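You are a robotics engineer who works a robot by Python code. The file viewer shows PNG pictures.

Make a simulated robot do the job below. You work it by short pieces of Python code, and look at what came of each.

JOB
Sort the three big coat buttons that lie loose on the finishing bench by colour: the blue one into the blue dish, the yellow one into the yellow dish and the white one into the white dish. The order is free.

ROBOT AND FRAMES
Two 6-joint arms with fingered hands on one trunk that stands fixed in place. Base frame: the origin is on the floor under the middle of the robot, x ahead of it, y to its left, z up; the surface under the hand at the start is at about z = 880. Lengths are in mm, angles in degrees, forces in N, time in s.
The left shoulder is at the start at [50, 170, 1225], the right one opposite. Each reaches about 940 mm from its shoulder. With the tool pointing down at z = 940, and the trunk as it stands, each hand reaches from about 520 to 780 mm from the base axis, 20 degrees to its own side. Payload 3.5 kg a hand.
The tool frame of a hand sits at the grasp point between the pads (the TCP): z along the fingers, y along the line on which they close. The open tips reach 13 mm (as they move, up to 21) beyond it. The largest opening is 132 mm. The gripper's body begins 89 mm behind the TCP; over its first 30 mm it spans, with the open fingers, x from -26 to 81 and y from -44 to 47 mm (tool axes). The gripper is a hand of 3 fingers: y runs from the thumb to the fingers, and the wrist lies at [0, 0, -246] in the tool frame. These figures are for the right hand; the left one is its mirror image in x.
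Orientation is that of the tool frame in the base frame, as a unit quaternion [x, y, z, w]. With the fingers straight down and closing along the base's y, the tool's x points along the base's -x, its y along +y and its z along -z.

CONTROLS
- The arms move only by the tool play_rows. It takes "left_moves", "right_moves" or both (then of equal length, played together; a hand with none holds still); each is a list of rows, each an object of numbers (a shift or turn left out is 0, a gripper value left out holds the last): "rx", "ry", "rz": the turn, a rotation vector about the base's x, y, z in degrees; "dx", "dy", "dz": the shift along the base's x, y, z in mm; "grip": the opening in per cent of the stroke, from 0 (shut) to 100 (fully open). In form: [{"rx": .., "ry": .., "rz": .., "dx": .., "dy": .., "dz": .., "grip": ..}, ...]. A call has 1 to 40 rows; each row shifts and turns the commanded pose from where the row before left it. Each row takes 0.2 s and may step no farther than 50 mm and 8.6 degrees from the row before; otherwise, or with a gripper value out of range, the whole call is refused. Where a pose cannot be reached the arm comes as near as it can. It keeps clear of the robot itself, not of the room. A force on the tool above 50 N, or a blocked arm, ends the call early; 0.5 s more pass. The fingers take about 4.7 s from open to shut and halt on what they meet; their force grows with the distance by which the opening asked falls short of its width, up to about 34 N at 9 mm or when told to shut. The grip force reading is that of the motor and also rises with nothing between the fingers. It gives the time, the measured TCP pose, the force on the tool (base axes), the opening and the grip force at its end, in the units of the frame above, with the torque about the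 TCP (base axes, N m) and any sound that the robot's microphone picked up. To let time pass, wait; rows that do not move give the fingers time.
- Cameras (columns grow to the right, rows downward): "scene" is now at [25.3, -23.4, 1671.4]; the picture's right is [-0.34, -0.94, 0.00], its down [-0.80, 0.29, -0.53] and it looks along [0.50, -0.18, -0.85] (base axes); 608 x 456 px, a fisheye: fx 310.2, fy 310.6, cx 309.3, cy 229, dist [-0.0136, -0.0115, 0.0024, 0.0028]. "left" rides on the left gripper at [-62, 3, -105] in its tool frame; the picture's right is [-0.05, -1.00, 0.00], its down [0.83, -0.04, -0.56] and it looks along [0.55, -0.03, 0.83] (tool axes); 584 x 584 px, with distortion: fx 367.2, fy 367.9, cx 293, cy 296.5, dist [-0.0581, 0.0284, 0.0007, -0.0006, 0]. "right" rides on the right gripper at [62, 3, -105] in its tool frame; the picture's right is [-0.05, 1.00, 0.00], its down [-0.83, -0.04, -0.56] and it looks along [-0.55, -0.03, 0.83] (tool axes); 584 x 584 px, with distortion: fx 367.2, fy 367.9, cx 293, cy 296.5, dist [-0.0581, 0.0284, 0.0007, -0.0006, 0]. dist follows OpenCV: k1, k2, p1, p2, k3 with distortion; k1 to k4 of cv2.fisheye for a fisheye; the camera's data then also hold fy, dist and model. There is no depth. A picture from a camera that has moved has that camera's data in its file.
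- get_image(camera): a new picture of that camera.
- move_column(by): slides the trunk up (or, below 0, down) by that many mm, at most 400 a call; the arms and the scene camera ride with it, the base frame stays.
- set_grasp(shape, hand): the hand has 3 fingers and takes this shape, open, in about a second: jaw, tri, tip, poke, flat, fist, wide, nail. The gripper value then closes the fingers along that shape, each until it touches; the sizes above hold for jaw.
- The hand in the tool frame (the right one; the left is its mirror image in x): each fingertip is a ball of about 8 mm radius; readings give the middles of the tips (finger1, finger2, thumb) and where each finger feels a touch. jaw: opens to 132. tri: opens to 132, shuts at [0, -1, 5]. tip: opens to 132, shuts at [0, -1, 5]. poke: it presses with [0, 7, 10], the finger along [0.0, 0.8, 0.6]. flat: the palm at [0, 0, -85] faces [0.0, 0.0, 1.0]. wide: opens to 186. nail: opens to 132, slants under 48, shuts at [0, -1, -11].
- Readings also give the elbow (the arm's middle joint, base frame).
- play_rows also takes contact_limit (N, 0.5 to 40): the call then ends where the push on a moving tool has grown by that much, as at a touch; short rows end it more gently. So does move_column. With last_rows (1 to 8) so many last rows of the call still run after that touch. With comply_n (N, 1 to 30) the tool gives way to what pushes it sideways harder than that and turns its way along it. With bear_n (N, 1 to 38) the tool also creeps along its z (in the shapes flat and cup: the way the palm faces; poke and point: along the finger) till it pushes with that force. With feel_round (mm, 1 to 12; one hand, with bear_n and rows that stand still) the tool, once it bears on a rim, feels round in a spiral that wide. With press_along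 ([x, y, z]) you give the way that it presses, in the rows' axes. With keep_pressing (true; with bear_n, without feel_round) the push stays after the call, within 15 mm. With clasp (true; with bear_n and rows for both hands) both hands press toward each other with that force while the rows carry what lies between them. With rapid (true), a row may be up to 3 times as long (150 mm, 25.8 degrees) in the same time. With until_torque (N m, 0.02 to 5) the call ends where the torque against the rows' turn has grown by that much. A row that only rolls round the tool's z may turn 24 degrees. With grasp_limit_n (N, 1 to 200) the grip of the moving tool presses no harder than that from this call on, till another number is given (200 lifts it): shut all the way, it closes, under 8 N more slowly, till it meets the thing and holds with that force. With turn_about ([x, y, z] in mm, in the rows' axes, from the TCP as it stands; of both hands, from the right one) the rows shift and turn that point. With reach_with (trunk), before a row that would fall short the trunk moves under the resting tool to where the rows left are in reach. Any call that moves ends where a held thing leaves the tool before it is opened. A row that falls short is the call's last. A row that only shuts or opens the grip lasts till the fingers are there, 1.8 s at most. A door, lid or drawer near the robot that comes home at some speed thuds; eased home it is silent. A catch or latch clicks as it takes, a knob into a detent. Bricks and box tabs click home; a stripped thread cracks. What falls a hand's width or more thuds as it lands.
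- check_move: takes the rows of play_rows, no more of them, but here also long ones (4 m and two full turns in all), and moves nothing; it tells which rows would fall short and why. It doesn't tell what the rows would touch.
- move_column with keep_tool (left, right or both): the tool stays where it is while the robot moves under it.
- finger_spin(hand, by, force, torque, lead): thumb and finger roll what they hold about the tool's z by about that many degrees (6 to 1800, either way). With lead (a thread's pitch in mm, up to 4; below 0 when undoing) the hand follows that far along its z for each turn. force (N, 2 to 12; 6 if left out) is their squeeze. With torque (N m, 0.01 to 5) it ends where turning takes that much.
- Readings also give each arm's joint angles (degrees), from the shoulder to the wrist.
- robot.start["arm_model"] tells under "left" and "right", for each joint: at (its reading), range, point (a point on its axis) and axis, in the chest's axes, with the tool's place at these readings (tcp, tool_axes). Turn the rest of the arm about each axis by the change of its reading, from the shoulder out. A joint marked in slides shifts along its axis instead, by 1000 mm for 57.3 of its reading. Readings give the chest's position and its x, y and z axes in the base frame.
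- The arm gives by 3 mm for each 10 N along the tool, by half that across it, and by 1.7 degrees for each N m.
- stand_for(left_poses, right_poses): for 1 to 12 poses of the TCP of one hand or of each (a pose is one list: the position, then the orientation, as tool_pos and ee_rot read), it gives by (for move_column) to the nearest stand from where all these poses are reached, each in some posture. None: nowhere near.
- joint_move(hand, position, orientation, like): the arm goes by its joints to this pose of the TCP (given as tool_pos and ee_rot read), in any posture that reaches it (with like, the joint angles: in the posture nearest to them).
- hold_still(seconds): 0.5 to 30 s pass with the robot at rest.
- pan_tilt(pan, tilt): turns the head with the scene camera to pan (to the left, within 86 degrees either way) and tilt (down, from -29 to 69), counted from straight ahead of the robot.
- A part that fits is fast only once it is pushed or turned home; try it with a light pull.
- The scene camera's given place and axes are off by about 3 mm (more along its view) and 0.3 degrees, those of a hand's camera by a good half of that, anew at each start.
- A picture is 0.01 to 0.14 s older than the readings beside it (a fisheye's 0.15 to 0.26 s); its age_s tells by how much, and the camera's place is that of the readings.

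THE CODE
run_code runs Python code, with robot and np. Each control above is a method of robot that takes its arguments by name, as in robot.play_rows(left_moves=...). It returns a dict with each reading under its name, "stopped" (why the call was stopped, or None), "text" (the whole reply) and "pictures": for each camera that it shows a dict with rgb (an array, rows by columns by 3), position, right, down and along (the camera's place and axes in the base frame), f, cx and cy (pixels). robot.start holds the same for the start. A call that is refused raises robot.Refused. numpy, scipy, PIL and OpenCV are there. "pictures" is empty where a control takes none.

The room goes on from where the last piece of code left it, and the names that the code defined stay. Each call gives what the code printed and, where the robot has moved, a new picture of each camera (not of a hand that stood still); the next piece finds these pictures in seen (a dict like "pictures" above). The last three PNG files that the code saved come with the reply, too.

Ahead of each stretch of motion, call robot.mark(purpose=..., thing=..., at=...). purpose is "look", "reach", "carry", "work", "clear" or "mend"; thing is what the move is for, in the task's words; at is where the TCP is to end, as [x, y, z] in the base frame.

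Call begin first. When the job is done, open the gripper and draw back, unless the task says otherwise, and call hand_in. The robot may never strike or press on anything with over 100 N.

Request:
begin()

```text
The code runs in /workdir/runs/start0.
time_s: 0.0
left_tool_pos: [539.4, 206.7, 1205.2]
left_ee_rot: [0.0, 1.0, 0.001, 0.0]
left_wrist_force: [0.1, 0.1, -0.1]
left_ft_torque: [-0.01, -0.01, -0.01]
left_width: 131.8
left_grip_force: 0.1
left_shape: jaw
left_fingertips: [[-12.4, 74.2, 5.3], [12.1, 73.9, 5.7], [0.5, -75.1, 4.0]]
left_joint angles: [4.3, 114.9, 0.0, 6.9, 0.0, -114.8, 85.7]
left_elbow: [449.0, 198.7, 1411.7]
right_tool_pos: [617.1, -259.6, 1129.1]
right_ee_rot: [0.0, 1.0, -0.001, 0.0]
right_wrist_force: [-0.1, -0.4, -0.3]
right_ft_torque: [0.02, -0.02, 0.03]
right_width: 131.7
right_grip_force: 0.1
right_shape: jaw
right_fingertips: [[11.4, 74.0, 4.7], [-12.3, 73.3, 4.5], [0.6, -74.6, 2.9]]
right_joint angles: [9.0, 104.8, 0.0, 10.0, 0.0, -104.8, -99.0]
right_elbow: [520.6, -246.8, 1352.2]
trunk travel left (down, up): [-710.0, 0.0]
chest position: [-0.2, 0.8, 1225.3]
chest axes: [[1.0, 0.0, -0.0002], [0.0, 1.0, 0.0001], [0.0002, -0.0001, 1.0]]
head pan, tilt: [-19.7, 57.9]
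at 0 s; pictures: scene, right, left
```

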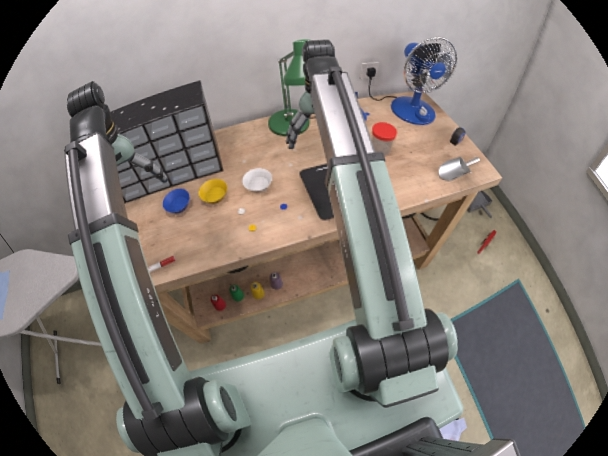

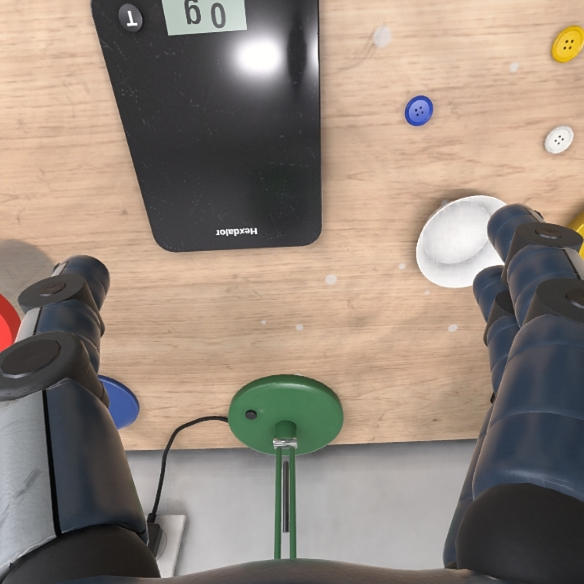

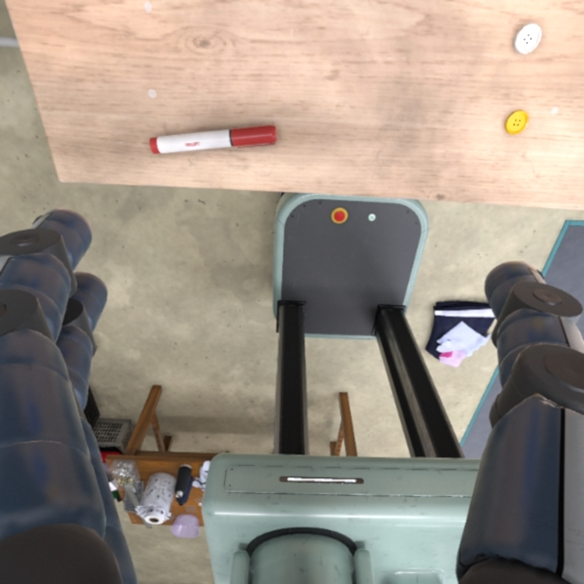

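```python
import cv2, json
from PIL import Image
S=robot.start
print(S.keys())
for k,p in S['pictures'].items():
    print(k,{a:(b if a!='rgb' else b.shape) for a,b in p.items()})
print(S['arm_model'])
im=Image.fromarray(S['pictures']['scene']['rgb'])
im.crop((130,130,370,290)).resize((1440,960),Image.BICUBIC).save('s0.png')
Image.fromarray(S['pictures']['right']['rgb']).crop((380,0,584,300)).resize((816,1200),Image.BICUBIC).save('r0.png')
Image.fromarray(S['pictures']['left']['rgb']).crop((460,0,584,160)).resize((744,960),Image.BICUBIC).save('l0.png')
```

```text
dict_keys(['stopped', 'text', 'time_s', 'left_tool_pos', 'left_ee_rot', 'left_wrist_force', 'left_ft_torque', 'left_width', 'left_grip_force', 'left_shape', 'left_fingertips', 'left_joint angles', 'left_elbow', 'right_tool_pos', 'right_ee_rot', 'right_wrist_force', 'right_ft_torque', 'right_width', 'right_grip_force', 'right_shape', 'right_fingertips', 'right_joint angles', 'right_elbow', 'trunk travel left (down, up)', 'chest position', 'chest axes', 'head pan, tilt', 'pictures', 'arm_model'])
scene {'position': array([  25.3,  -23.4, 1671.4]), 'right': array([-0.3368, -0.9416,  0.    ]), 'down': array([-0.7973,  0.2852, -0.5319]), 'along': array([ 0.5009, -0.1792, -0.8468]), 'f': 310.2, 'cx': 309.3, 'cy': 229.0, 'fy': 310.6, 'dist': array([-0.0136, -0.0115,  0.0024,  0.0028]), 'model': 'fisheye', 'age_s': 0.21, 'rgb': (456, 608, 3)}
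right {'position': array([ 555.3, -257.2, 1232.9]), 'right': array([5.310e-02, 9.985e-01, 4.000e-04]), 'down': array([ 0.8304, -0.0444,  0.5554]), 'along': array([ 0.5547, -0.0291, -0.8315]), 'f': 367.2, 'cx': 293.0, 'cy': 296.5, 'fy': 367.9, 'dist': array([-0.0581,  0.0284,  0.0007, -0.0006,  0.    ]), 'model': 'radial', 'age_s': 0.102, 'rgb': (584, 584, 3)}
left {'position': array([ 601.2,  209.9, 1309.3]), 'right': array([ 5.150e-02, -9.987e-01, -1.000e-04]), 'down': array([-0.831 , -0.0429,  0.5545]), 'along': array([-0.5537, -0.0285, -0.8322]), 'f': 367.2, 'cx': 293.0, 'cy': 296.5, 'fy': 367.9, 'dist': array([-0.0581,  0.0284,  0.0007, -0.0006,  0.    ]), 'model': 'radial', 'age_s': 0.094, 'rgb': (584, 584, 3)}
{'left': {'at': [4.33, 114.86, 0.01, 6.87, -0.01, -114.84, 85.67], 'range': [[-107.0, 107.0], [38.0, 138.0], [0.0, 0.0], [0.0, 16.0], [-164.0, 164.0], [-115.0, 115.0], [-172.0, 172.0]], 'point': [[49.8, 170.1, -129.3], [49.8, 170.1, 0.7], [321.2, 190.6, 126.9], [447.7, 200.2, 185.7], [447.7, 200.2, 185.7], [538.2, 207.1, 227.8], [538.2, 207.1, 162.8]], 'axis': [[-0.0002, 0.0001, 1.0], [0.0755, -0.9971, 0.0001], [0.0, 0.0, 0.0], [0.9047, 0.0685, 0.4206], [-0.9047, -0.0685, -0.4206], [0.0756, -0.9971, 0.0], [-0.0006, -0.0001, 1.0]], 'slides': [False, False, False, True, False, False, False], 'tcp': [538.3, 207.1, -18.6], 'tool_axes': [[-1.0, 0.0, -0.0006], [0.0, 1.0, 0.0001], [0.0006, 0.0001, -1.0]]}, 'right': {'at': [9.0, 104.75, 0.0, 9.96, 0.0, -104.75, -99.0], 'range': [[-107.0, 107.0], [38.0, 138.0], [0.0, 0.0], [0.0, 16.0], [-164.0, 164.0], [-115.0, 115.0], [-172.0, 172.0]], 'point': [[49.8, -169.9, -129.3], [49.8, -169.9, 0.7], [336.3, -215.3, 77.2], [521.3, -244.6, 126.6], [521.3, -244.6, 126.6], [616.8, -259.8, 152.0], [616.9, -259.8, 87.0]], 'axis': [[0.0002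, -0.0001, -1.0], [-0.1565, -0.9877, 0.0], [0.0, 0.0, 0.0], [0.9551, -0.1513, 0.2548], [0.9551, -0.1513, 0.2548], [-0.1565, -0.9877, 0.0001], [0.0002, -0.0001, -1.0]], 'slides': [False, False, False, True, False, False, False], 'tcp': [616.9, -259.8, -94.3], 'tool_axes': [[-1.0, 0.0002, -0.0002], [0.0002, 1.0, -0.0001], [0.0002, -0.0001, -1.0]]}}
at 0 s; pictures: s0.png, r0.png, l0.png
```

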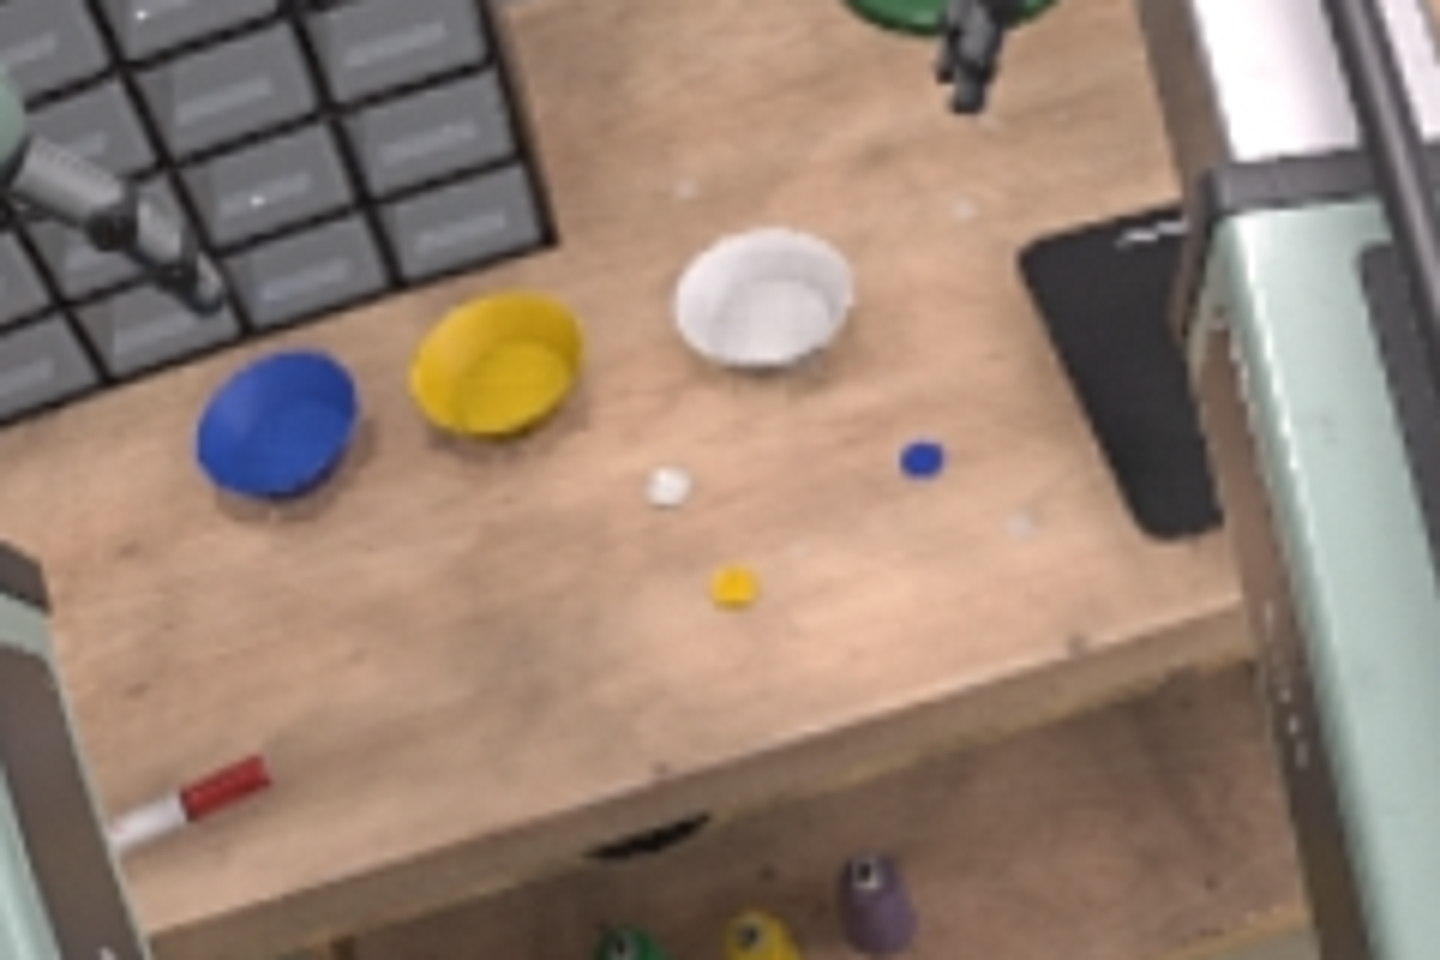

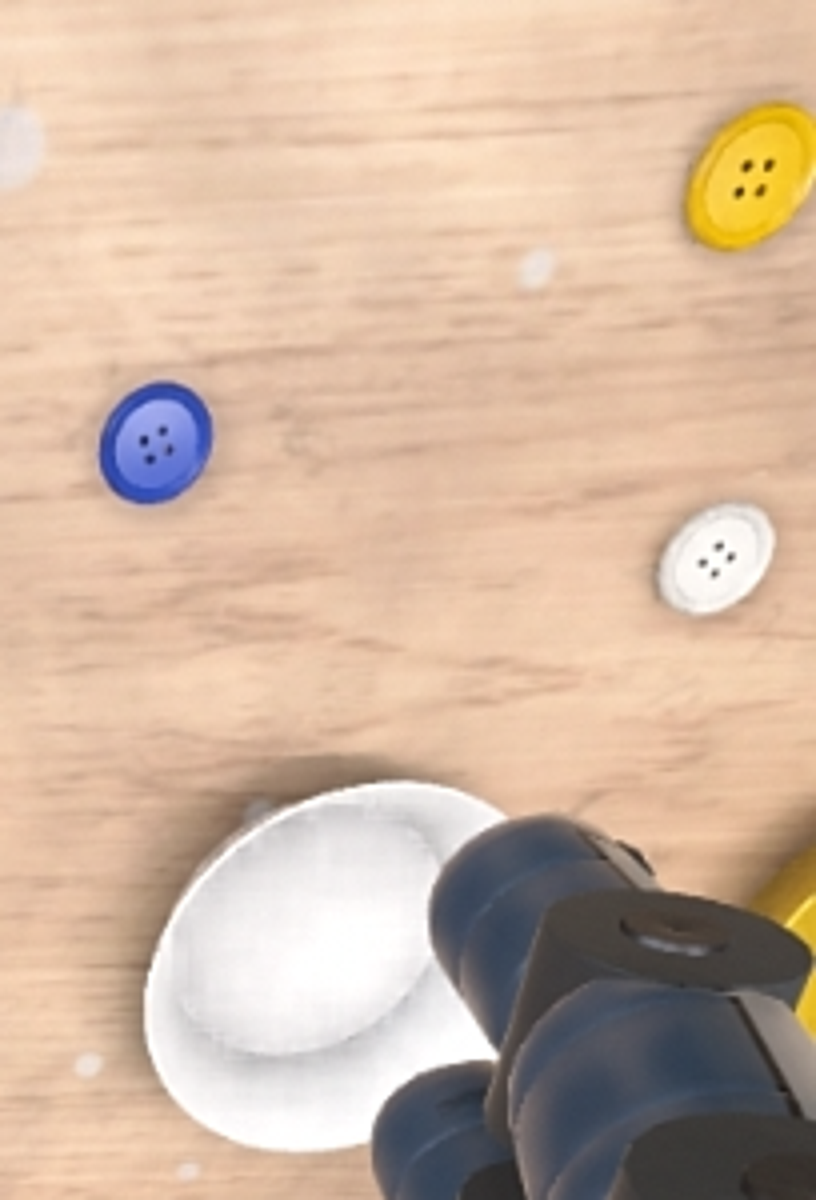

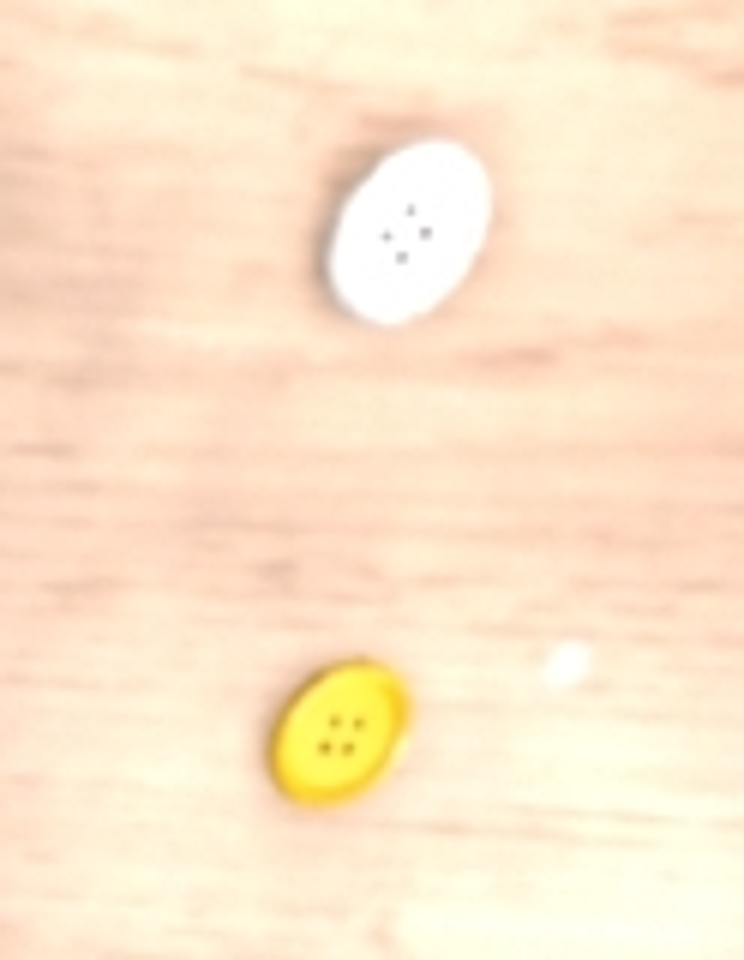

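```python
def K(p): return np.array([[p['f'],0,p['cx']],[0,p.get('fy',p['f']),p['cy']],[0,0,1.]])
def Rm(p): return np.array([p['right'],p['down'],p['along']]).T
def ray(p,uv):
    a=np.array(uv,float).reshape(-1,1,2)
    if p['model']=='fisheye': n=cv2.fisheye.undistortPoints(a,K(p),np.array(p['dist'],float))
    else: n=cv2.undistortPoints(a,K(p),np.array(p['dist'],float))
    n=n.reshape(-1,2); d=np.c_[n,np.ones(len(n))]@Rm(p).T
    d/=np.linalg.norm(d,axis=1)[:,None]
    return d if np.ndim(uv)>1 else d[0]
def onz(p,uv,z):
    d=ray(p,uv); o=np.array(p['position'])
    return o+d*((z-o[2])/d[...,2:3])
def proj(p,X):
    X=np.array(X,float).reshape(-1,3); c=(X-p['position'])@Rm(p)
    if p['model']=='fisheye': u,_=cv2.fisheye.projectPoints(c.reshape(-1,1,3),np.zeros(3),np.zeros(3),K(p),np.array(p['dist'],float))
    else: u,_=cv2.projectPoints(c,np.zeros(3),np.zeros(3),K(p),np.array(p['dist'],float))
    return u.reshape(-1,2)
def tri(obs):
    A=np.zeros((3,3));b=np.zeros(3)
    for p,uv in obs:
        d=ray(p,uv);M=np.eye(3)-np.outer(d,d);A+=M;b+=M@p['position']
    X=np.linalg.solve(A,b)
    return X.round(1),[round(float(np.linalg.norm(np.cross(X-p['position'],ray(p,uv)))),1) for p,uv in obs]
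P0=S['pictures'];sc,rc,lc=P0['scene'],P0['right'],P0['left']
s=lambda x,y:(130+(x+.5)/6-.5,130+(y+.5)/6-.5)
r=lambda x,y:(380+(x+.5)/4-.5,(y+.5)/4-.5)
l=lambda x,y:(460+(x+.5)/6-.5,(y+.5)/6-.5)
print('white',tri([(sc,s(668,486)),(rc,r(717,560)),(lc,l(406,234))]),tri([(rc,r(717,560)),(lc,l(406,234))]))
print('yellow',tri([(sc,s(735,587)),(rc,r(754,178)),(lc,l(341,735))]),tri([(rc,r(754,178)),(lc,l(341,735))]))
print('blue',tri([(sc,s(922,459)),(rc,r(156,445))]))
print('spot',tri([(rc,r(536,268)),(lc,l(567,664))]))
print('spot2',tri([(rc,(381,36)),(sc,s(1019,523))]))
for z in (880,900,910,920):
    print(z,'white dish',onz(sc,[s(675,300),s(853,290),s(775,229),s(755,366)],z).round(0).tolist())
    print('  ',onz(rc,[r(145,1010),r(400,781),r(300,1150),r(230,835)],z).round(0).tolist())
```

```text
white (array([630.1, -13.8, 882.1]), [5.0, 2.9, 2.9]) (array([629.9, -17.2, 882. ]), [0.2, 0.2])
yellow (array([556.7, -32.2, 881.8]), [4.2, 2.4, 2.7]) (array([556.7, -35.1, 882.2]), [0.6, 0.6])
blue (array([ 603.9, -144.8,  874.3]), [2.9, 2.9])
spot (array([570.4, -73.3, 879.3]), [0.5, 0.5])
spot2 (array([ 546.8, -181.4,  874.8]), [4.0, 4.0])
880 white dish [[760.0, -41.0, 880.0], [730.0, -139.0, 880.0], [794.0, -109.0, 880.0], [696.0, -73.0, 880.0]]
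   [[740.0, -134.0, 880.0], [680.0, -78.0, 880.0], [788.0, -83.0, 880.0], [692.0, -119.0, 880.0]]
900 white dish [[742.0, -40.0, 900.0], [713.0, -136.0, 900.0], [774.0, -107.0, 900.0], [679.0, -72.0, 900.0]]
   [[730.0, -141.0, 900.0], [673.0, -89.0, 900.0], [774.0, -93.0, 900.0], [684.0, -127.0, 900.0]]
910 white dish [[733.0, -40.0, 910.0], [704.0, -135.0, 910.0], [765.0, -105.0, 910.0], [670.0, -71.0, 910.0]]
   [[725.0, -145.0, 910.0], [669.0, -94.0, 910.0], [768.0, -98.0, 910.0], [680.0, -131.0, 910.0]]
920 white dish [[723.0, -40.0, 920.0], [695.0, -134.0, 920.0], [755.0, -104.0, 920.0], [662.0, -70.0, 920.0]]
   [[719.0, -148.0, 920.0], [666.0, -99.0, 920.0], [761.0, -103.0, 920.0], [677.0, -135.0, 920.0]]
at 0 s; pictures: none, as the robot has not moved
```

```python
from scipy.spatial.transform import Rotation as R
from scipy.optimize import least_squares
blue=onz(rc,r(156,445),882);print('blue',blue)
white=np.array([629.9,-17.2,882]);yellow=np.array([556.7,-35.1,882.2])
pts=[(white,s(668,486)),(yellow,s(735,587)),(blue,s(922,459)),(onz(rc,(381,36),879),s(1019,523)),(onz(rc,(330.5,280),879),s(962,208)),(onz(rc,(452.5,327.5),879),s(685,188))]
def corr(p,rv):
    q=dict(p);M=R.from_rotvec(rv).as_matrix()
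    for k in('right','down','along'): q[k]=M@p[k]
    return q
f=lambda rv:np.concatenate([proj(corr(sc,rv),X)[0]-uv for X,uv in pts])
o=least_squares(f,np.zeros(3));print(np.degrees(o.x),f(o.x).round(2),f(np.zeros(3)).round(2))
RV=o.x;sc2=corr(sc,RV)
def circ(Pp):
    A=np.c_[2*Pp[:,:2],np.ones(len(Pp))];b=(Pp[:,:2]**2).sum(1)
    c=np.linalg.lstsq(A,b,rcond=None)[0];rr=np.sqrt(c[2]+c[0]**2+c[1]**2)
    return c[:2].round(1),round(2*rr,1),round(float(np.std(np.linalg.norm(Pp[:,:2]-c[:2],axis=1))),2)
wd=[s(675,300),s(853,290),s(775,229),s(755,366),s(700,255),s(830,248),s(825,340),s(695,345)]
wr=[r(145,1010),r(400,781),r(300,1150),r(235,838),r(180,1100),r(170,920),r(490,808),r(320,797)]
yd=[s(412,378),s(440,320),s(510,292),s(565,305),s(584,345),s(555,405),s(490,433),s(435,418)]
bd=[s(196,440),s(225,383),s(295,351),s(342,366),s(358,405),s(330,463),s(265,496),s(215,481)]
for z in (895,900,905,910,915):
    print(z,circ(onz(sc2,wd,z)),circ(onz(rc,wr,z)),'Y',circ(onz(sc2,yd,z)),'B',circ(onz(sc2,bd,z)))
def top(p,c,z,half=30,scale=10):
    n=int(2*half*scale);g=(np.arange(n)+.5)/scale-half
    X=np.stack([np.repeat((c[0]-g)[:,None],n,1),np.repeat((c[1]-g)[None,:],n,0),np.full((n,n),z)],-1)
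    u=proj(p,X.reshape(-1,3)).reshape(n,n,2).astype(np.float32)
    im=cv2.remap(p['rgb'],u[...,0],u[...,1],cv2.INTER_CUBIC)
    return im
def deco(im,scale=10,rs=(12.5,)):
    im=im.copy();n=im.shape[0]
    for rr in rs: cv2.circle(im,(n//2,n//2),int(rr*scale),(255,0,0),1)
    cv2.drawMarker(im,(n//2,n//2),(255,0,0),cv2.MARKER_CROSS,12)
    return im
Image.fromarray(np.vstack([np.hstack([deco(top(rc,c,882,20)) for c in (blue,yellow,white)]),np.hstack([deco(top(lc,c,882,20)) for c in (blue,yellow,white)])])).save('t.png')
Image.fromarray(top(sc2,(650,0),879,400,1.25)).save('t2.png')
```

```text
blue [ 601.07625469 -149.68144575  882.        ]
[-0.37657112  0.0170512  -0.27668744] [ 0.1   0.04 -0.25 -0.16 -0.07 -0.22  0.3   0.2  -0.09  0.02  0.01  0.12] [ 2.55 -0.59  2.2  -0.79  2.39 -0.83  2.75 -0.41  2.37 -0.58  2.45 -0.48]
895 (array([731.3, -97. ]), np.float64(101.5), 0.6) (array([726. , -88.6]), np.float64(102.8), 0.44) Y (array([740.6,  56.9]), np.float64(102.1), 0.68) B (array([746.3, 190.6]), np.float64(101.6), 0.74)
900 (array([726.7, -96.5]), np.float64(100.8), 0.6) (array([723.5, -91.1]), np.float64(101.3), 0.43) Y (array([736. ,  56.4]), np.float64(101.4), 0.68) B (array([741.7, 189.2]), np.float64(101.0), 0.73)
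905 (array([722.2, -96. ]), np.float64(100.2), 0.59) (array([721. , -93.6]), np.float64(99.7), 0.43) Y (array([731.4,  55.9]), np.float64(100.7), 0.67) B (array([737. , 187.8]), np.float64(100.3), 0.73)
910 (array([717.6, -95.6]), np.float64(99.5), 0.59) (array([718.4, -96.1]), np.float64(98.2), 0.42) Y (array([726.7,  55.4]), np.float64(100.1), 0.67) B (array([732.4, 186.5]), np.float64(99.7), 0.72)
915 (array([713.1, -95.1]), np.float64(98.8), 0.59) (array([715.9, -98.6]), np.float64(96.7), 0.41) Y (array([722.1,  54.8]), np.float64(99.4), 0.67) B (array([727.7, 185.1]), np.float64(99.0), 0.72)
at 0 s; pictures: t.png, t2.png
```

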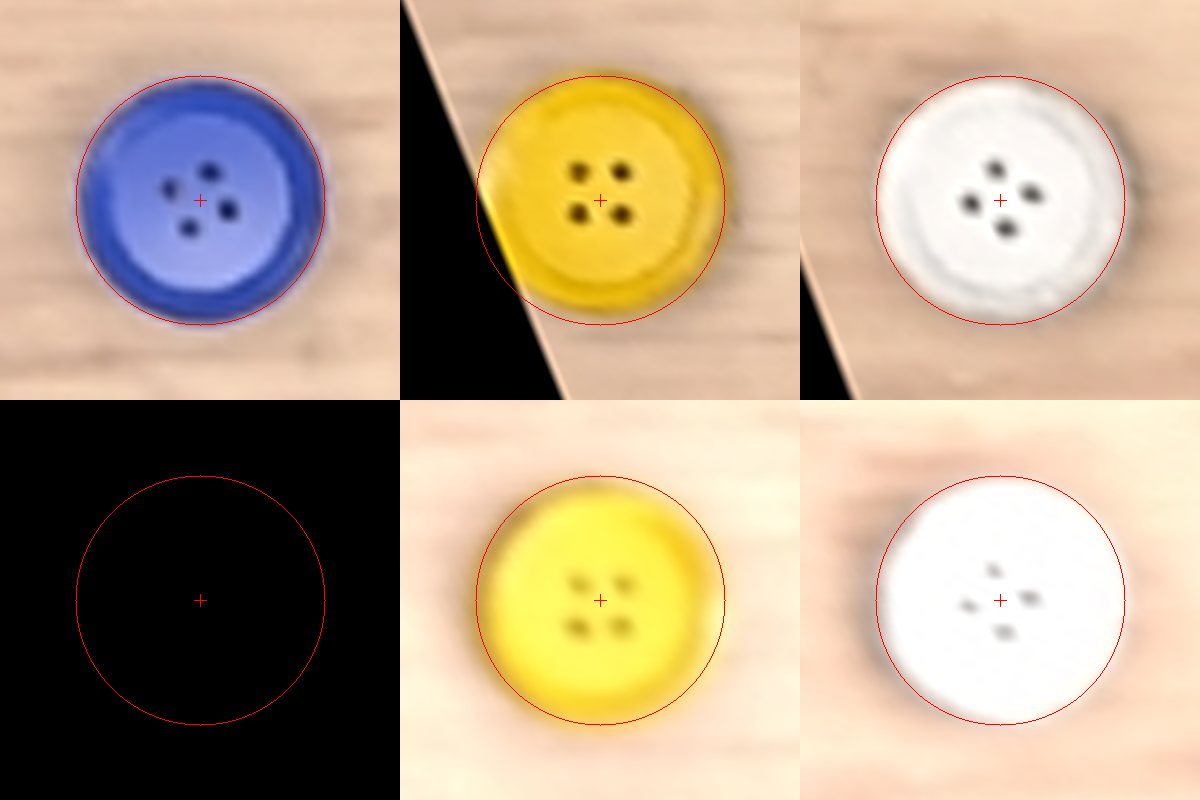

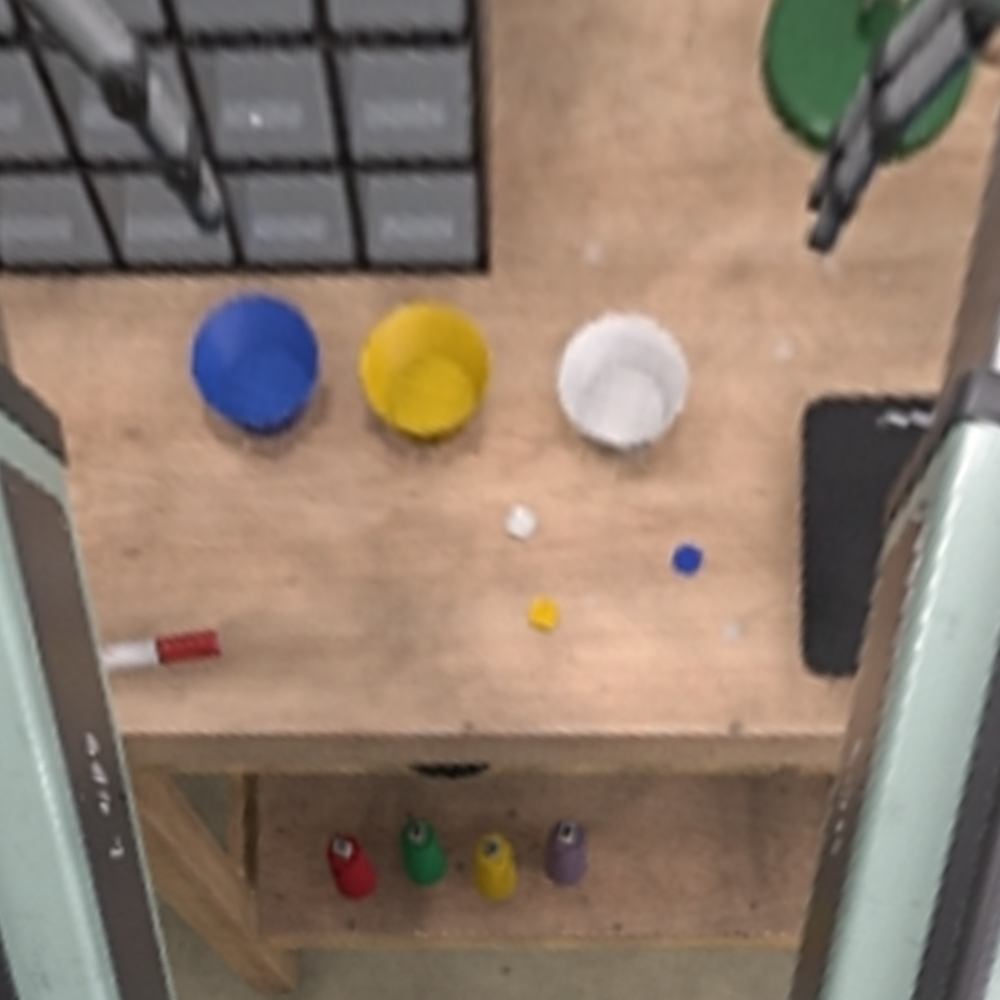

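```python
DW=np.array([718.5,-95.8]);DY=np.array([727.5,55.5]);DB=np.array([733.2,186.8])
def chk(hand,start,pts,rz=0):
    rows=[];p=np.array(start,float)
    for i,q in enumerate(pts):
        d=np.array(q,float)-p;p=np.array(q,float)
        rows.append(dict(dx=d[0],dy=d[1],dz=d[2],rz=rz if i==0 else 0))
    print(robot.check_move(**{hand+'_moves':rows})['text'])
chk('right',S['right_tool_pos'],[(630,-17,935),(630,-17,875),(630,-17,945),(*DW,945),(*DW,885),(*DW,960),(600,-340,1080)])
chk('left',S['left_tool_pos'],[(557,-35,935),(557,-35,875),(557,-35,945),(*DY,945),(*DY,885),(*DY,945),(601,-150,935),(601,-150,875),(*DB,945),(*DB,885)],rz=-90)
# cabinet's top front corner
for z in (1050,1080,1100,1120,1150): print(z,onz(sc2,(203,104),z).round(0),onz(sc2,(297,75),z+100).round(0))
im=Image.fromarray(sc['rgb']);im.crop((60,20,400,240)).resize((1360,880),Image.BICUBIC).save('s0.png')
```

```text
every row is in reach
right fingertips at the last pose, as now bent (base frame): [[588.0, -266.0, 1076.0], [612.0, -266.0, 1076.0], [600.0, -415.0, 1077.0]]
left hand would fall short: row 7, 8 (row 7: the arm would meet the other arm; short by 9.0 mm and 0.0 degrees; another posture of the arm reaches the last pose; with reach_with the robot looks for a place from which the rows are in reach)
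left fingertips at the last pose, as now bent (base frame): [[806.0, 175.0, 880.0], [806.0, 199.0, 880.0], [657.0, 187.0, 881.0]]
1050 [1030.   20. 1050.] [ 914. -306. 1150.]
1080 [ 982.   18. 1080.] [ 863. -290. 1180.]
1100 [ 949.   17. 1100.] [ 829. -279. 1200.]
1120 [ 917.   16. 1120.] [ 795. -268. 1220.]
1150 [ 868.   13. 1150.] [ 744. -252. 1250.]
at 0 s; pictures: scene, s0.png
```

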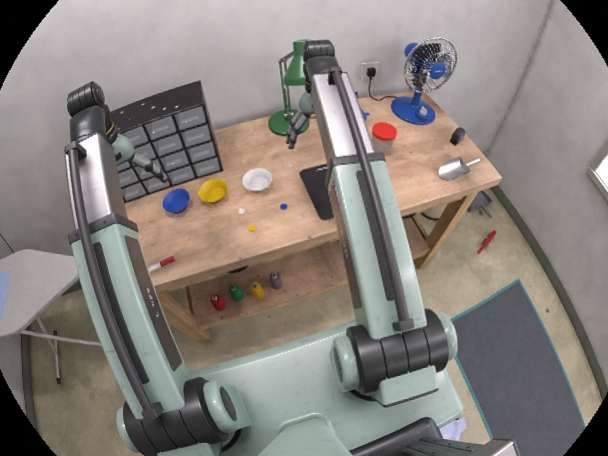

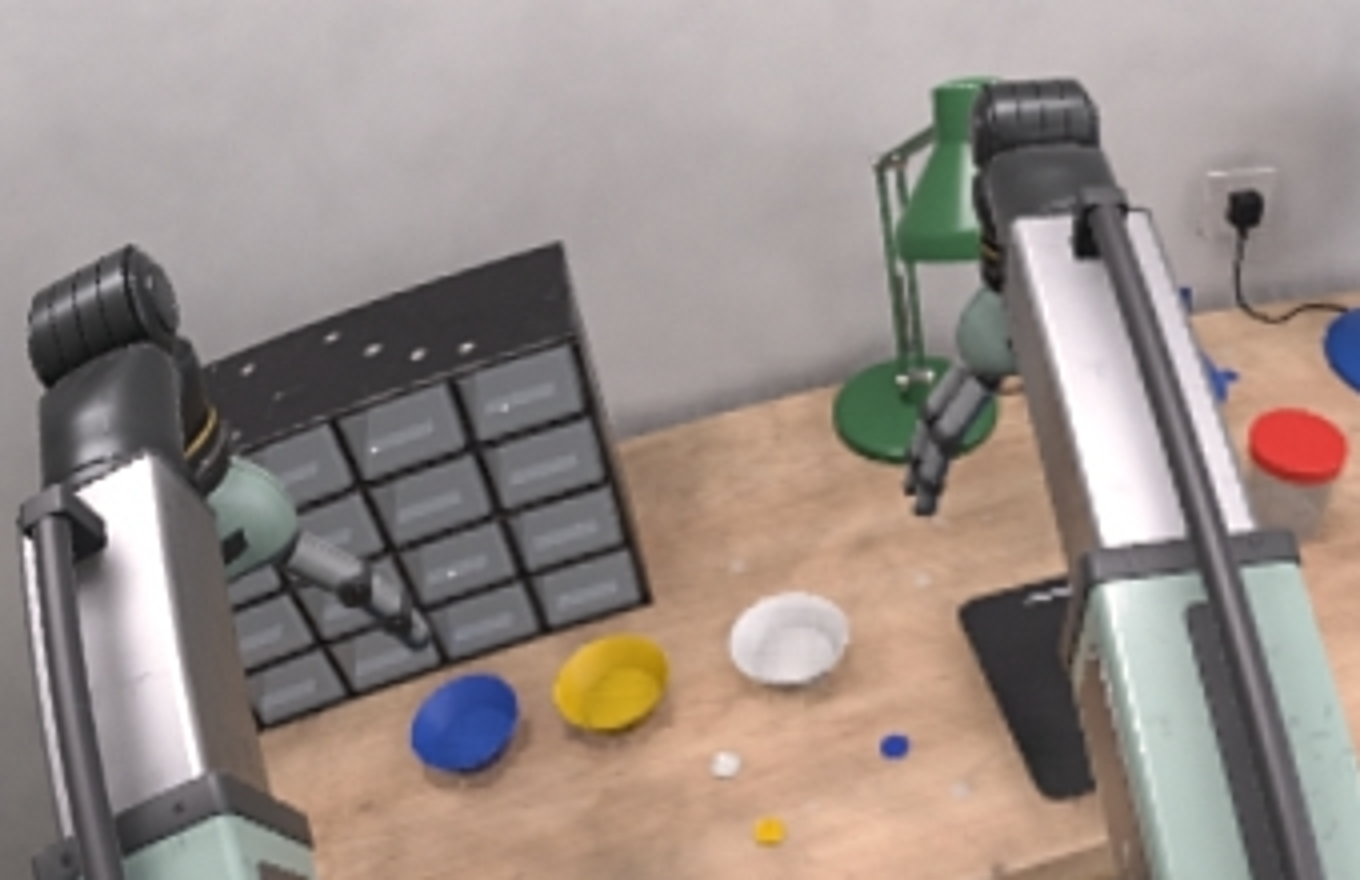

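```python
last=S
def show(res,h):
    global last; last=res
    print('stopped:',res['stopped'],'t',res['time_s'])
    for k,v in res.items():
        if k.startswith(h+'_') and 'elbow' not in k or 'sound' in k or k=='chest position': print('  ',k,v)
def path(pts,n,rz=0,grip=None):
    # smooth Bezier through control points, eased in and out
    pts=np.array(pts,float);t=np.linspace(0,1,400)[:,None];Q=[np.repeat(p[None],400,0) for p in pts]
    while len(Q)>1: Q=[(1-t)*a+t*b for a,b in zip(Q[:-1],Q[1:])]
    C=Q[0];L=np.r_[0,np.cumsum(np.linalg.norm(np.diff(C,axis=0),axis=1))]
    u=(1-np.cos(np.linspace(0,np.pi,n+1)))/2
    W=np.stack([np.interp(u*L[-1],L,C[:,i]) for i in range(3)],1)
    rows=[]
    for i,d in enumerate(np.diff(W,axis=0)):
        row=dict(dx=float(d[0]),dy=float(d[1]),dz=float(d[2]),rz=float(rz*(u[i+1]-u[i])))
        if grip is not None: row['grip']=float(grip)
        rows.append(row)
    return rows,W
robot.mark(purpose='reach',thing='white button',at=[630,-17,885])
res=robot.set_grasp(shape='nail',hand='right');show(res,'right')
p=np.array(res['right_tool_pos'])
rows,W=path([p,(630,-17,1040),(630,-17,925)],17,grip=27)
res=robot.play_rows(right_moves=rows);show(res,'right');print(res['text'])
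```

```text
stopped: None t 0.9
   right_tool_pos [617.3, -259.7, 1129.3]
   right_ee_rot [0.0, 1.0, -0.001, 0.0]
   right_wrist_force [0.5, -0.3, -0.2]
   right_ft_torque [0.01, 0.01, 0.02]
   right_width 131.7
   right_grip_force 0.1
   right_shape nail
   right_fingertips [[11.4, 74.0, 4.7], [-12.3, 73.3, 4.5], [0.6, -74.6, 2.9]]
   right_joint angles [9.0, 104.8, 0.0, 10.0, 0.0, -104.8, -99.0]
   chest position [-0.2, 0.8, 1225.3]
stopped: None t 5.1
   right_tool_pos [630.1, -17.1, 924.8]
   right_ee_rot [0.0, 1.0, -0.001, 0.0]
   right_wrist_force [-1.0, -1.0, -0.5]
   right_ft_torque [-0.02, 0.03, 0.02]
   right_width 35.8
   right_grip_force 0.1
   right_shape nail
   right_fingertips [[12.0, 25.7, -10.7], [-11.8, 26.5, -10.6], [0.4, -26.6, -11.4]]
   right_joint angles [-14.8, 84.9, 0.0, 10.4, 0.0, -85.0, -75.2]
   chest position [-0.1, 1.2, 1225.3]
time_s: 5.1
left_tool_pos: [539.6, 207.0, 1205.4]
left_ee_rot: [0.0, 1.0, 0.001, 0.0]
left_wrist_force: [0.2, -0.8, 0.1]
left_ft_torque: [-0.02, -0.01, 0.03]
left_width: 131.8
left_grip_force: 0.0
left_shape: jaw
left_fingertips: [[-12.4, 74.2, 5.3], [12.1, 73.9, 5.7], [0.5, -75.1, 4.0]]
left_joint angles: [4.3, 114.9, 0.0, 6.9, 0.0, -114.9, 85.7]
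left_elbow: [449.0, 198.7, 1411.7]
right_tool_pos: [630.1, -17.1, 924.8]
right_ee_rot: [0.0, 1.0, -0.001, 0.0]
right_wrist_force: [-1.0, -1.0, -0.5]
right_ft_torque: [-0.02, 0.03, 0.02]
right_width: 35.8
right_grip_force: 0.1
right_shape: nail
right_fingertips: [[12.0, 25.7, -10.7], [-11.8, 26.5, -10.6], [0.4, -26.6, -11.4]]
right_joint angles: [-14.8, 84.9, 0.0, 10.4, 0.0, -85.0, -75.2]
right_elbow: [533.7, -40.0, 1181.4]
right joints allow a turn about the tool's z of: [240.0, -90.0]
trunk travel left (down, up): [-710.0, 0.0]
chest position: [-0.1, 1.2, 1225.3]
chest axes: [[1.0, 0.0, -0.0002], [0.0, 1.0, -0.0002], [0.0002, 0.0002, 1.0]]
head pan, tilt: [-19.7, 57.9]
at 5 s; pictures: scene, right
```

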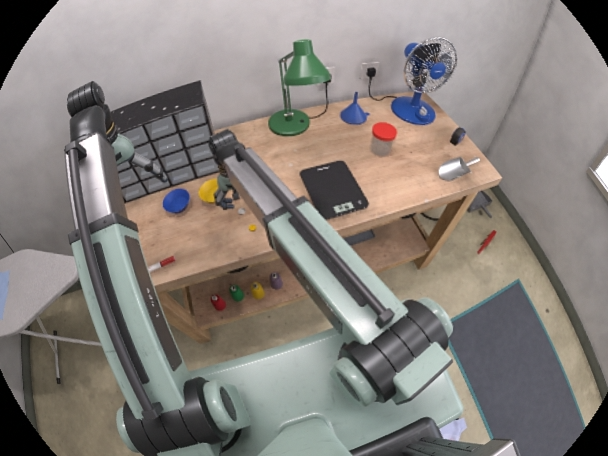

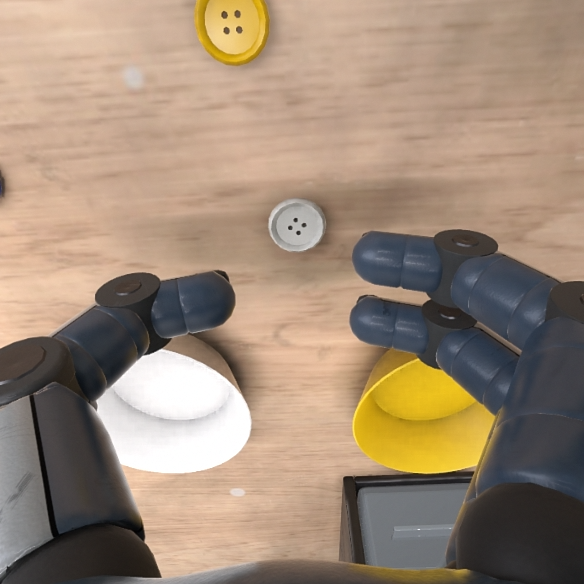

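```python
r1=seen['right'];s1=seen['scene']
print(tri([(r1,(297.2,226.5)),(rc,r(717,560))]),tri([(r1,(297.2,226.5)),(rc,r(717,560)),(lc,l(406,234))]))
print(tri([(r1,(232,22.5)),(rc,r(754,178))]),tri([(r1,(133.5,77)),(rc,r(536,268))]))
w=onz(r1,(297.2,226.5),882);print(w)
def tips(res,h):
    M=R.from_quat(res[h+'_ee_rot']).as_matrix();return np.array(res[h+'_fingertips'])@M.T+res[h+'_tool_pos']
T=tips(last,'right');print(T)
im=cv2.resize(r1['rgb'],None,fx=3,fy=3,interpolation=cv2.INTER_CUBIC)
for X in T:
    u=proj(r1,X)[0];rad=8*367/((X-r1['position'])@r1['along'])
    cv2.circle(im,(int(u[0]*3+1),int(u[1]*3+1)),int(rad*3),(255,0,0),1)
a=np.linspace(0,2*np.pi,60)
for D in (DW,DY):
    for u in proj(r1,np.c_[D[0]+49.5*np.cos(a),D[1]+49.5*np.sin(a),np.full(60,909)]): cv2.circle(im,(int(u[0]*3+1),int(u[1]*3+1)),2,(255,0,0),-1)
Image.fromarray(im[500:1550,250:1600]).save('a.png')
Image.fromarray(deco(top(r1,w,882,25))).save('t.png')
```

```text
(array([630.8, -15.1, 879.1]), [0.1, 0.1]) (array([629.9, -16.3, 881.9]), [1.3, 0.7, 0.8])
(array([557. , -33.5, 879.5]), [0.3, 0.3]) (array([570.7, -71.9, 876.6]), [0.2, 0.2])
[629.75182732 -15.07972901 882.        ]
[[618.1          8.62134858 935.44857865]
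 [641.9          9.42114698 935.34697885]
 [629.7        -43.67714682 936.25317715]]
at 5 s; pictures: a.png, t.png
```

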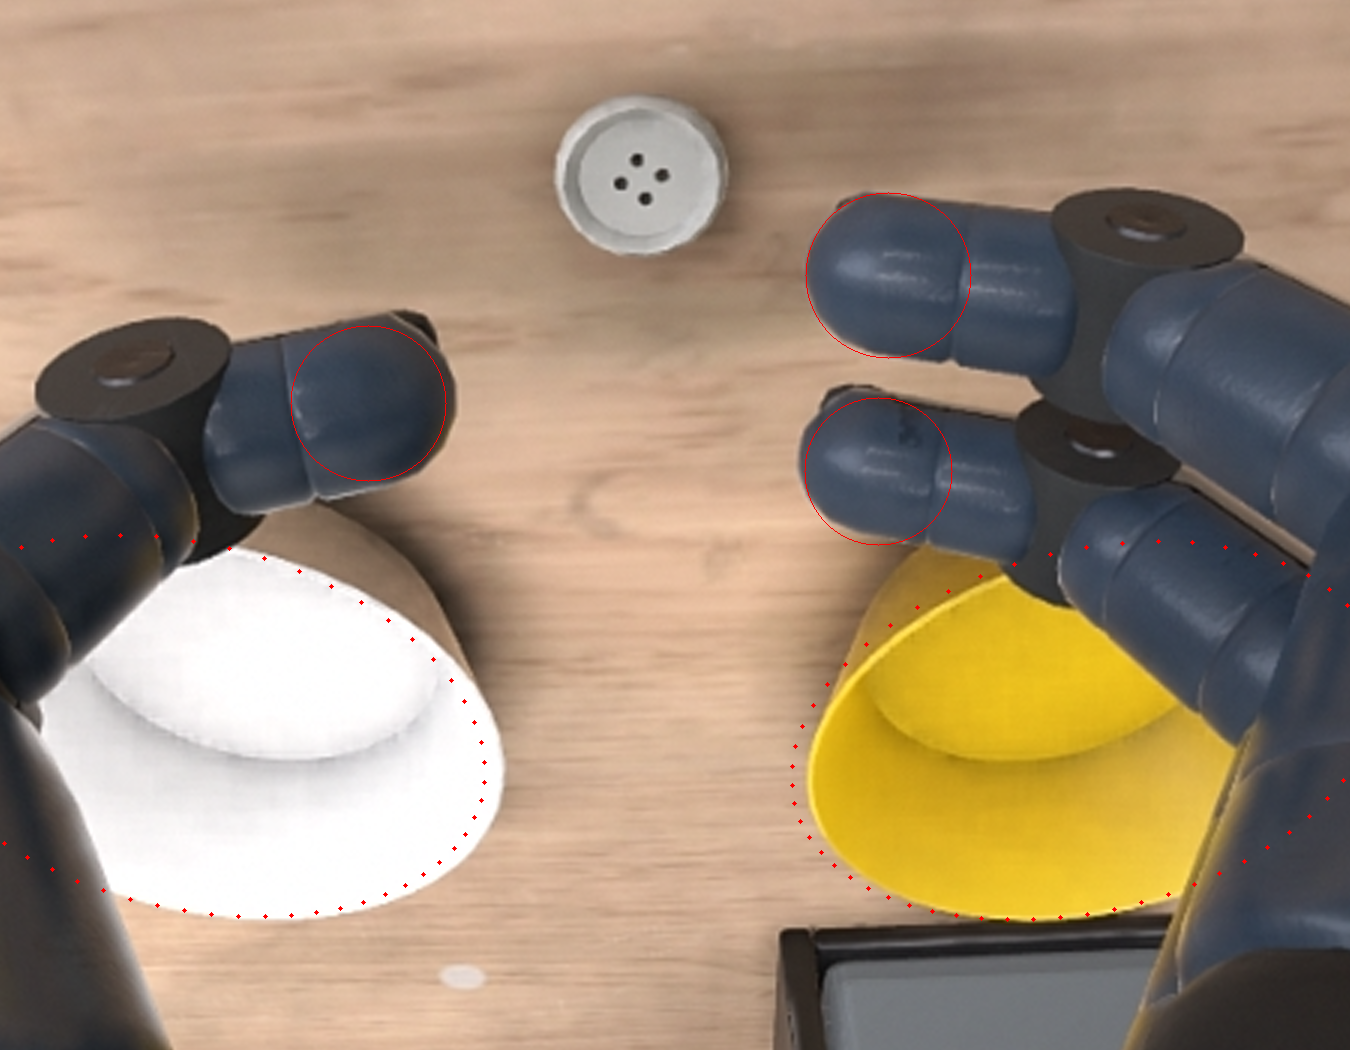

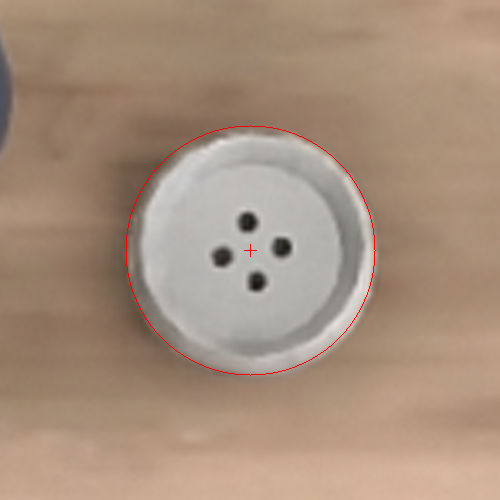

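```python
robot.mark(purpose='reach',thing='white button',at=[630.3,-15.2,877])
p=np.array(last['right_tool_pos'])
rows,W=path([p,(630.3,-15.2,905),(630.3,-15.2,882.5)],5)
res=robot.play_rows(right_moves=rows);show(res,'right')
res=robot.play_rows(right_moves=[{}]*5,bear_n=3);show(res,'right');print(res['text'][:300])
```

```text
stopped: None t 6.5
   right_tool_pos [630.6, -16.3, 883.9]
   right_ee_rot [0.0, 1.0, -0.001, 0.0]
   right_wrist_force [-0.3, 0.2, 1.3]
   right_ft_torque [-0.01, -0.03, 0.03]
   right_width 35.8
   right_grip_force 0.0
   right_shape nail
   right_fingertips [[12.0, 25.7, -10.7], [-11.8, 26.5, -10.6], [0.4, -26.6, -11.4]]
   right_joint angles [-14.9, 81.1, 0.0, 10.7, 0.0, -81.1, -75.1]
   chest position [-0.1, 1.2, 1225.3]
stopped: None t 7.9
   right_tool_pos [630.6, -14.7, 879.0]
   right_ee_rot [0.0, 1.0, -0.001, 0.0]
   right_wrist_force [0.1, -0.5, -0.3]
   right_mean force [-0.1, -0.11, 0.01]
   right_ft_torque [-0.03, 0.03, 0.01]
   right_width 35.8
   right_grip_force 0.1
   right_shape nail
   right_fingertips [[12.0, 25.7, -10.7], [-11.8, 26.5, -10.6], [0.4, -26.6, -11.4]]
   right_joint angles [-14.8, 80.6, 0.0, 10.8, 0.0, -80.6, -75.1]
   chest position [-0.1, 1.2, 1225.3]
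time_s: 7.9
left_tool_pos: [539.6, 207.0, 1205.4]
left_ee_rot: [0.0, 1.0, 0.001, 0.0]
left_wrist_force: [0.1, 0.2, 0.2]
left_mean force: [0.41, -0.02, 0.17]
left_ft_torque: [0.02, 0.0, -0.02]
left_width: 131.8
left_grip_force: 0.1
left_shape: jaw
left_fingertips: [[-12.4, 74.2, 5.3], [12.1, 73.9, 5.
at 8 s; pictures: scene, right
```

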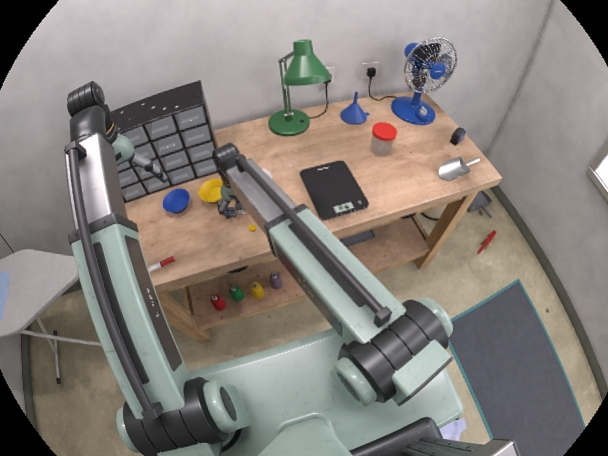

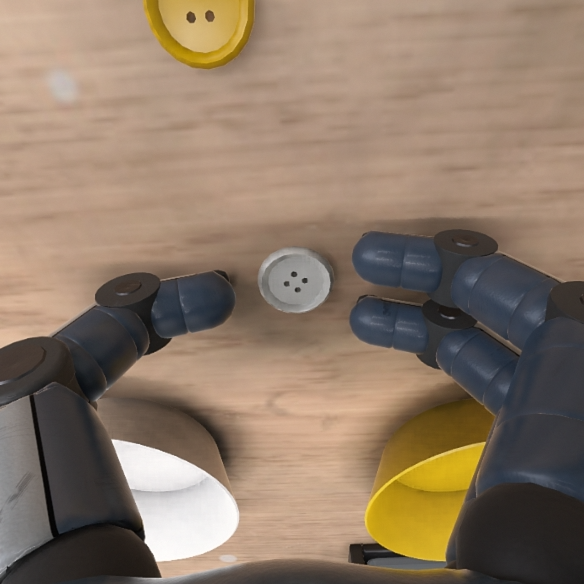

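```python
r2=seen['right']
print(tri([(r1,(297.2,226.5)),(r2,(295.7,282))]))
res=robot.play_rows(right_moves=[{}]*6,bear_n=3);show(res,'right')
if res['right_wrist_force'][2]>1.8 or res['right_mean force'][2]>1.5:
    res=robot.play_rows(right_moves=[{'grip':0}]+[{}]*2,bear_n=3,grasp_limit_n=5);show(res,'right')
print(res['text'])
```

```text
(array([629.1, -15.4, 883.4]), [0.3, 0.3])
stopped: None t 9.3
   right_tool_pos [630.4, -14.2, 877.6]
   right_ee_rot [0.0, 1.0, 0.0, 0.0]
   right_wrist_force [0.5, -1.5, 3.0]
   right_mean force [-0.02, -0.02, 2.47]
   right_ft_torque [0.02, 0.02, 0.0]
   right_width 36.1
   right_grip_force 0.1
   right_shape nail
   right_fingertips [[12.0, 25.7, -10.7], [-11.8, 26.5, -10.6], [0.4, -26.6, -11.4]]
   right_touch [[12.3, 21.3, -3.3], [-10.7, 20.7, -3.1], [-1.2, -27.5, -2.9]]
   right_joint angles [-14.9, 80.4, 0.0, 10.8, 0.1, -80.4, -75.1]
   chest position [-0.4, 1.2, 1225.3]
stopped: None t 11.5
   right_tool_pos [630.1, -16.2, 876.4]
   right_ee_rot [0.0, 1.0, -0.002, 0.0]
   right_wrist_force [-0.4, -0.9, 3.5]
   right_mean force [-0.29, -1.15, 3.92]
   right_ft_torque [-0.03, 0.01, 0.01]
   right_width 12.9
   right_grip_force 5.2
   right_shape nail
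   right_fingertips [[11.4, 10.8, -10.5], [-11.9, 11.6, -10.7], [-0.2, -23.4, -11.7]]
   right_touch [[6.9, 5.9, -3.9], [-7.5, 5.5, -4.7], [0.7, -17.1, -7.1]]
   right_joint angles [-14.9, 80.5, 0.0, 10.8, -0.1, -80.5, -75.1]
   chest position [-0.4, 1.1, 1225.3]
time_s: 11.5
left_tool_pos: [539.4, 206.9, 1205.5]
left_ee_rot: [0.0, 1.0, 0.001, 0.0]
left_wrist_force: [0.6, 0.3, 0.4]
left_mean force: [-0.01, 0.08, -0.47]
left_ft_torque: [-0.03, -0.01, 0.0]
left_width: 131.8
left_grip_force: 0.1
left_shape: jaw
left_fingertips: [[-12.4, 74.2, 5.3], [12.1, 73.9, 5.7], [0.5, -75.1, 4.0]]
left_joint angles: [4.3, 114.9, 0.0, 6.9, 0.0, -114.9, 85.7]
left_elbow: [449.0, 198.7, 1411.7]
right_tool_pos: [630.1, -16.2, 876.4]
right_ee_rot: [0.0, 1.0, -0.002, 0.0]
right_wrist_force: [-0.4, -0.9, 3.5]
right_mean force: [-0.29, -1.15, 3.92]
right_ft_torque: [-0.03, 0.01, 0.01]
right_width: 12.9
right_grip_force: 5.2
right_shape: nail
right_fingertips: [[11.4, 10.8, -10.5], [-11.9, 11.6, -10.7], [-0.2, -23.4, -11.7]]
right_touch: [[6.9, 5.9, -3.9], [-7.5, 5.5, -4.7], [0.7, -17.1, -7.1]]
right_joint angles: [-14.9, 80.5, 0.0, 10.8, -0.1, -80.5, -75.1]
right_elbow: [534.9, -44.5, 1140.1]
right joints allow a turn about the tool's z of: [240.0, -90.0]
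trunk travel left (down, up): [-710.0, 0.0]
chest position: [-0.4, 1.1, 1225.3]
chest axes: [[1.0, 0.0, 0.0], [0.0, 1.0, -0.0001], [0.0, 0.0001, 1.0]]
head pan, tilt: [-19.7, 57.9]
at 12 s; pictures: scene, right
```

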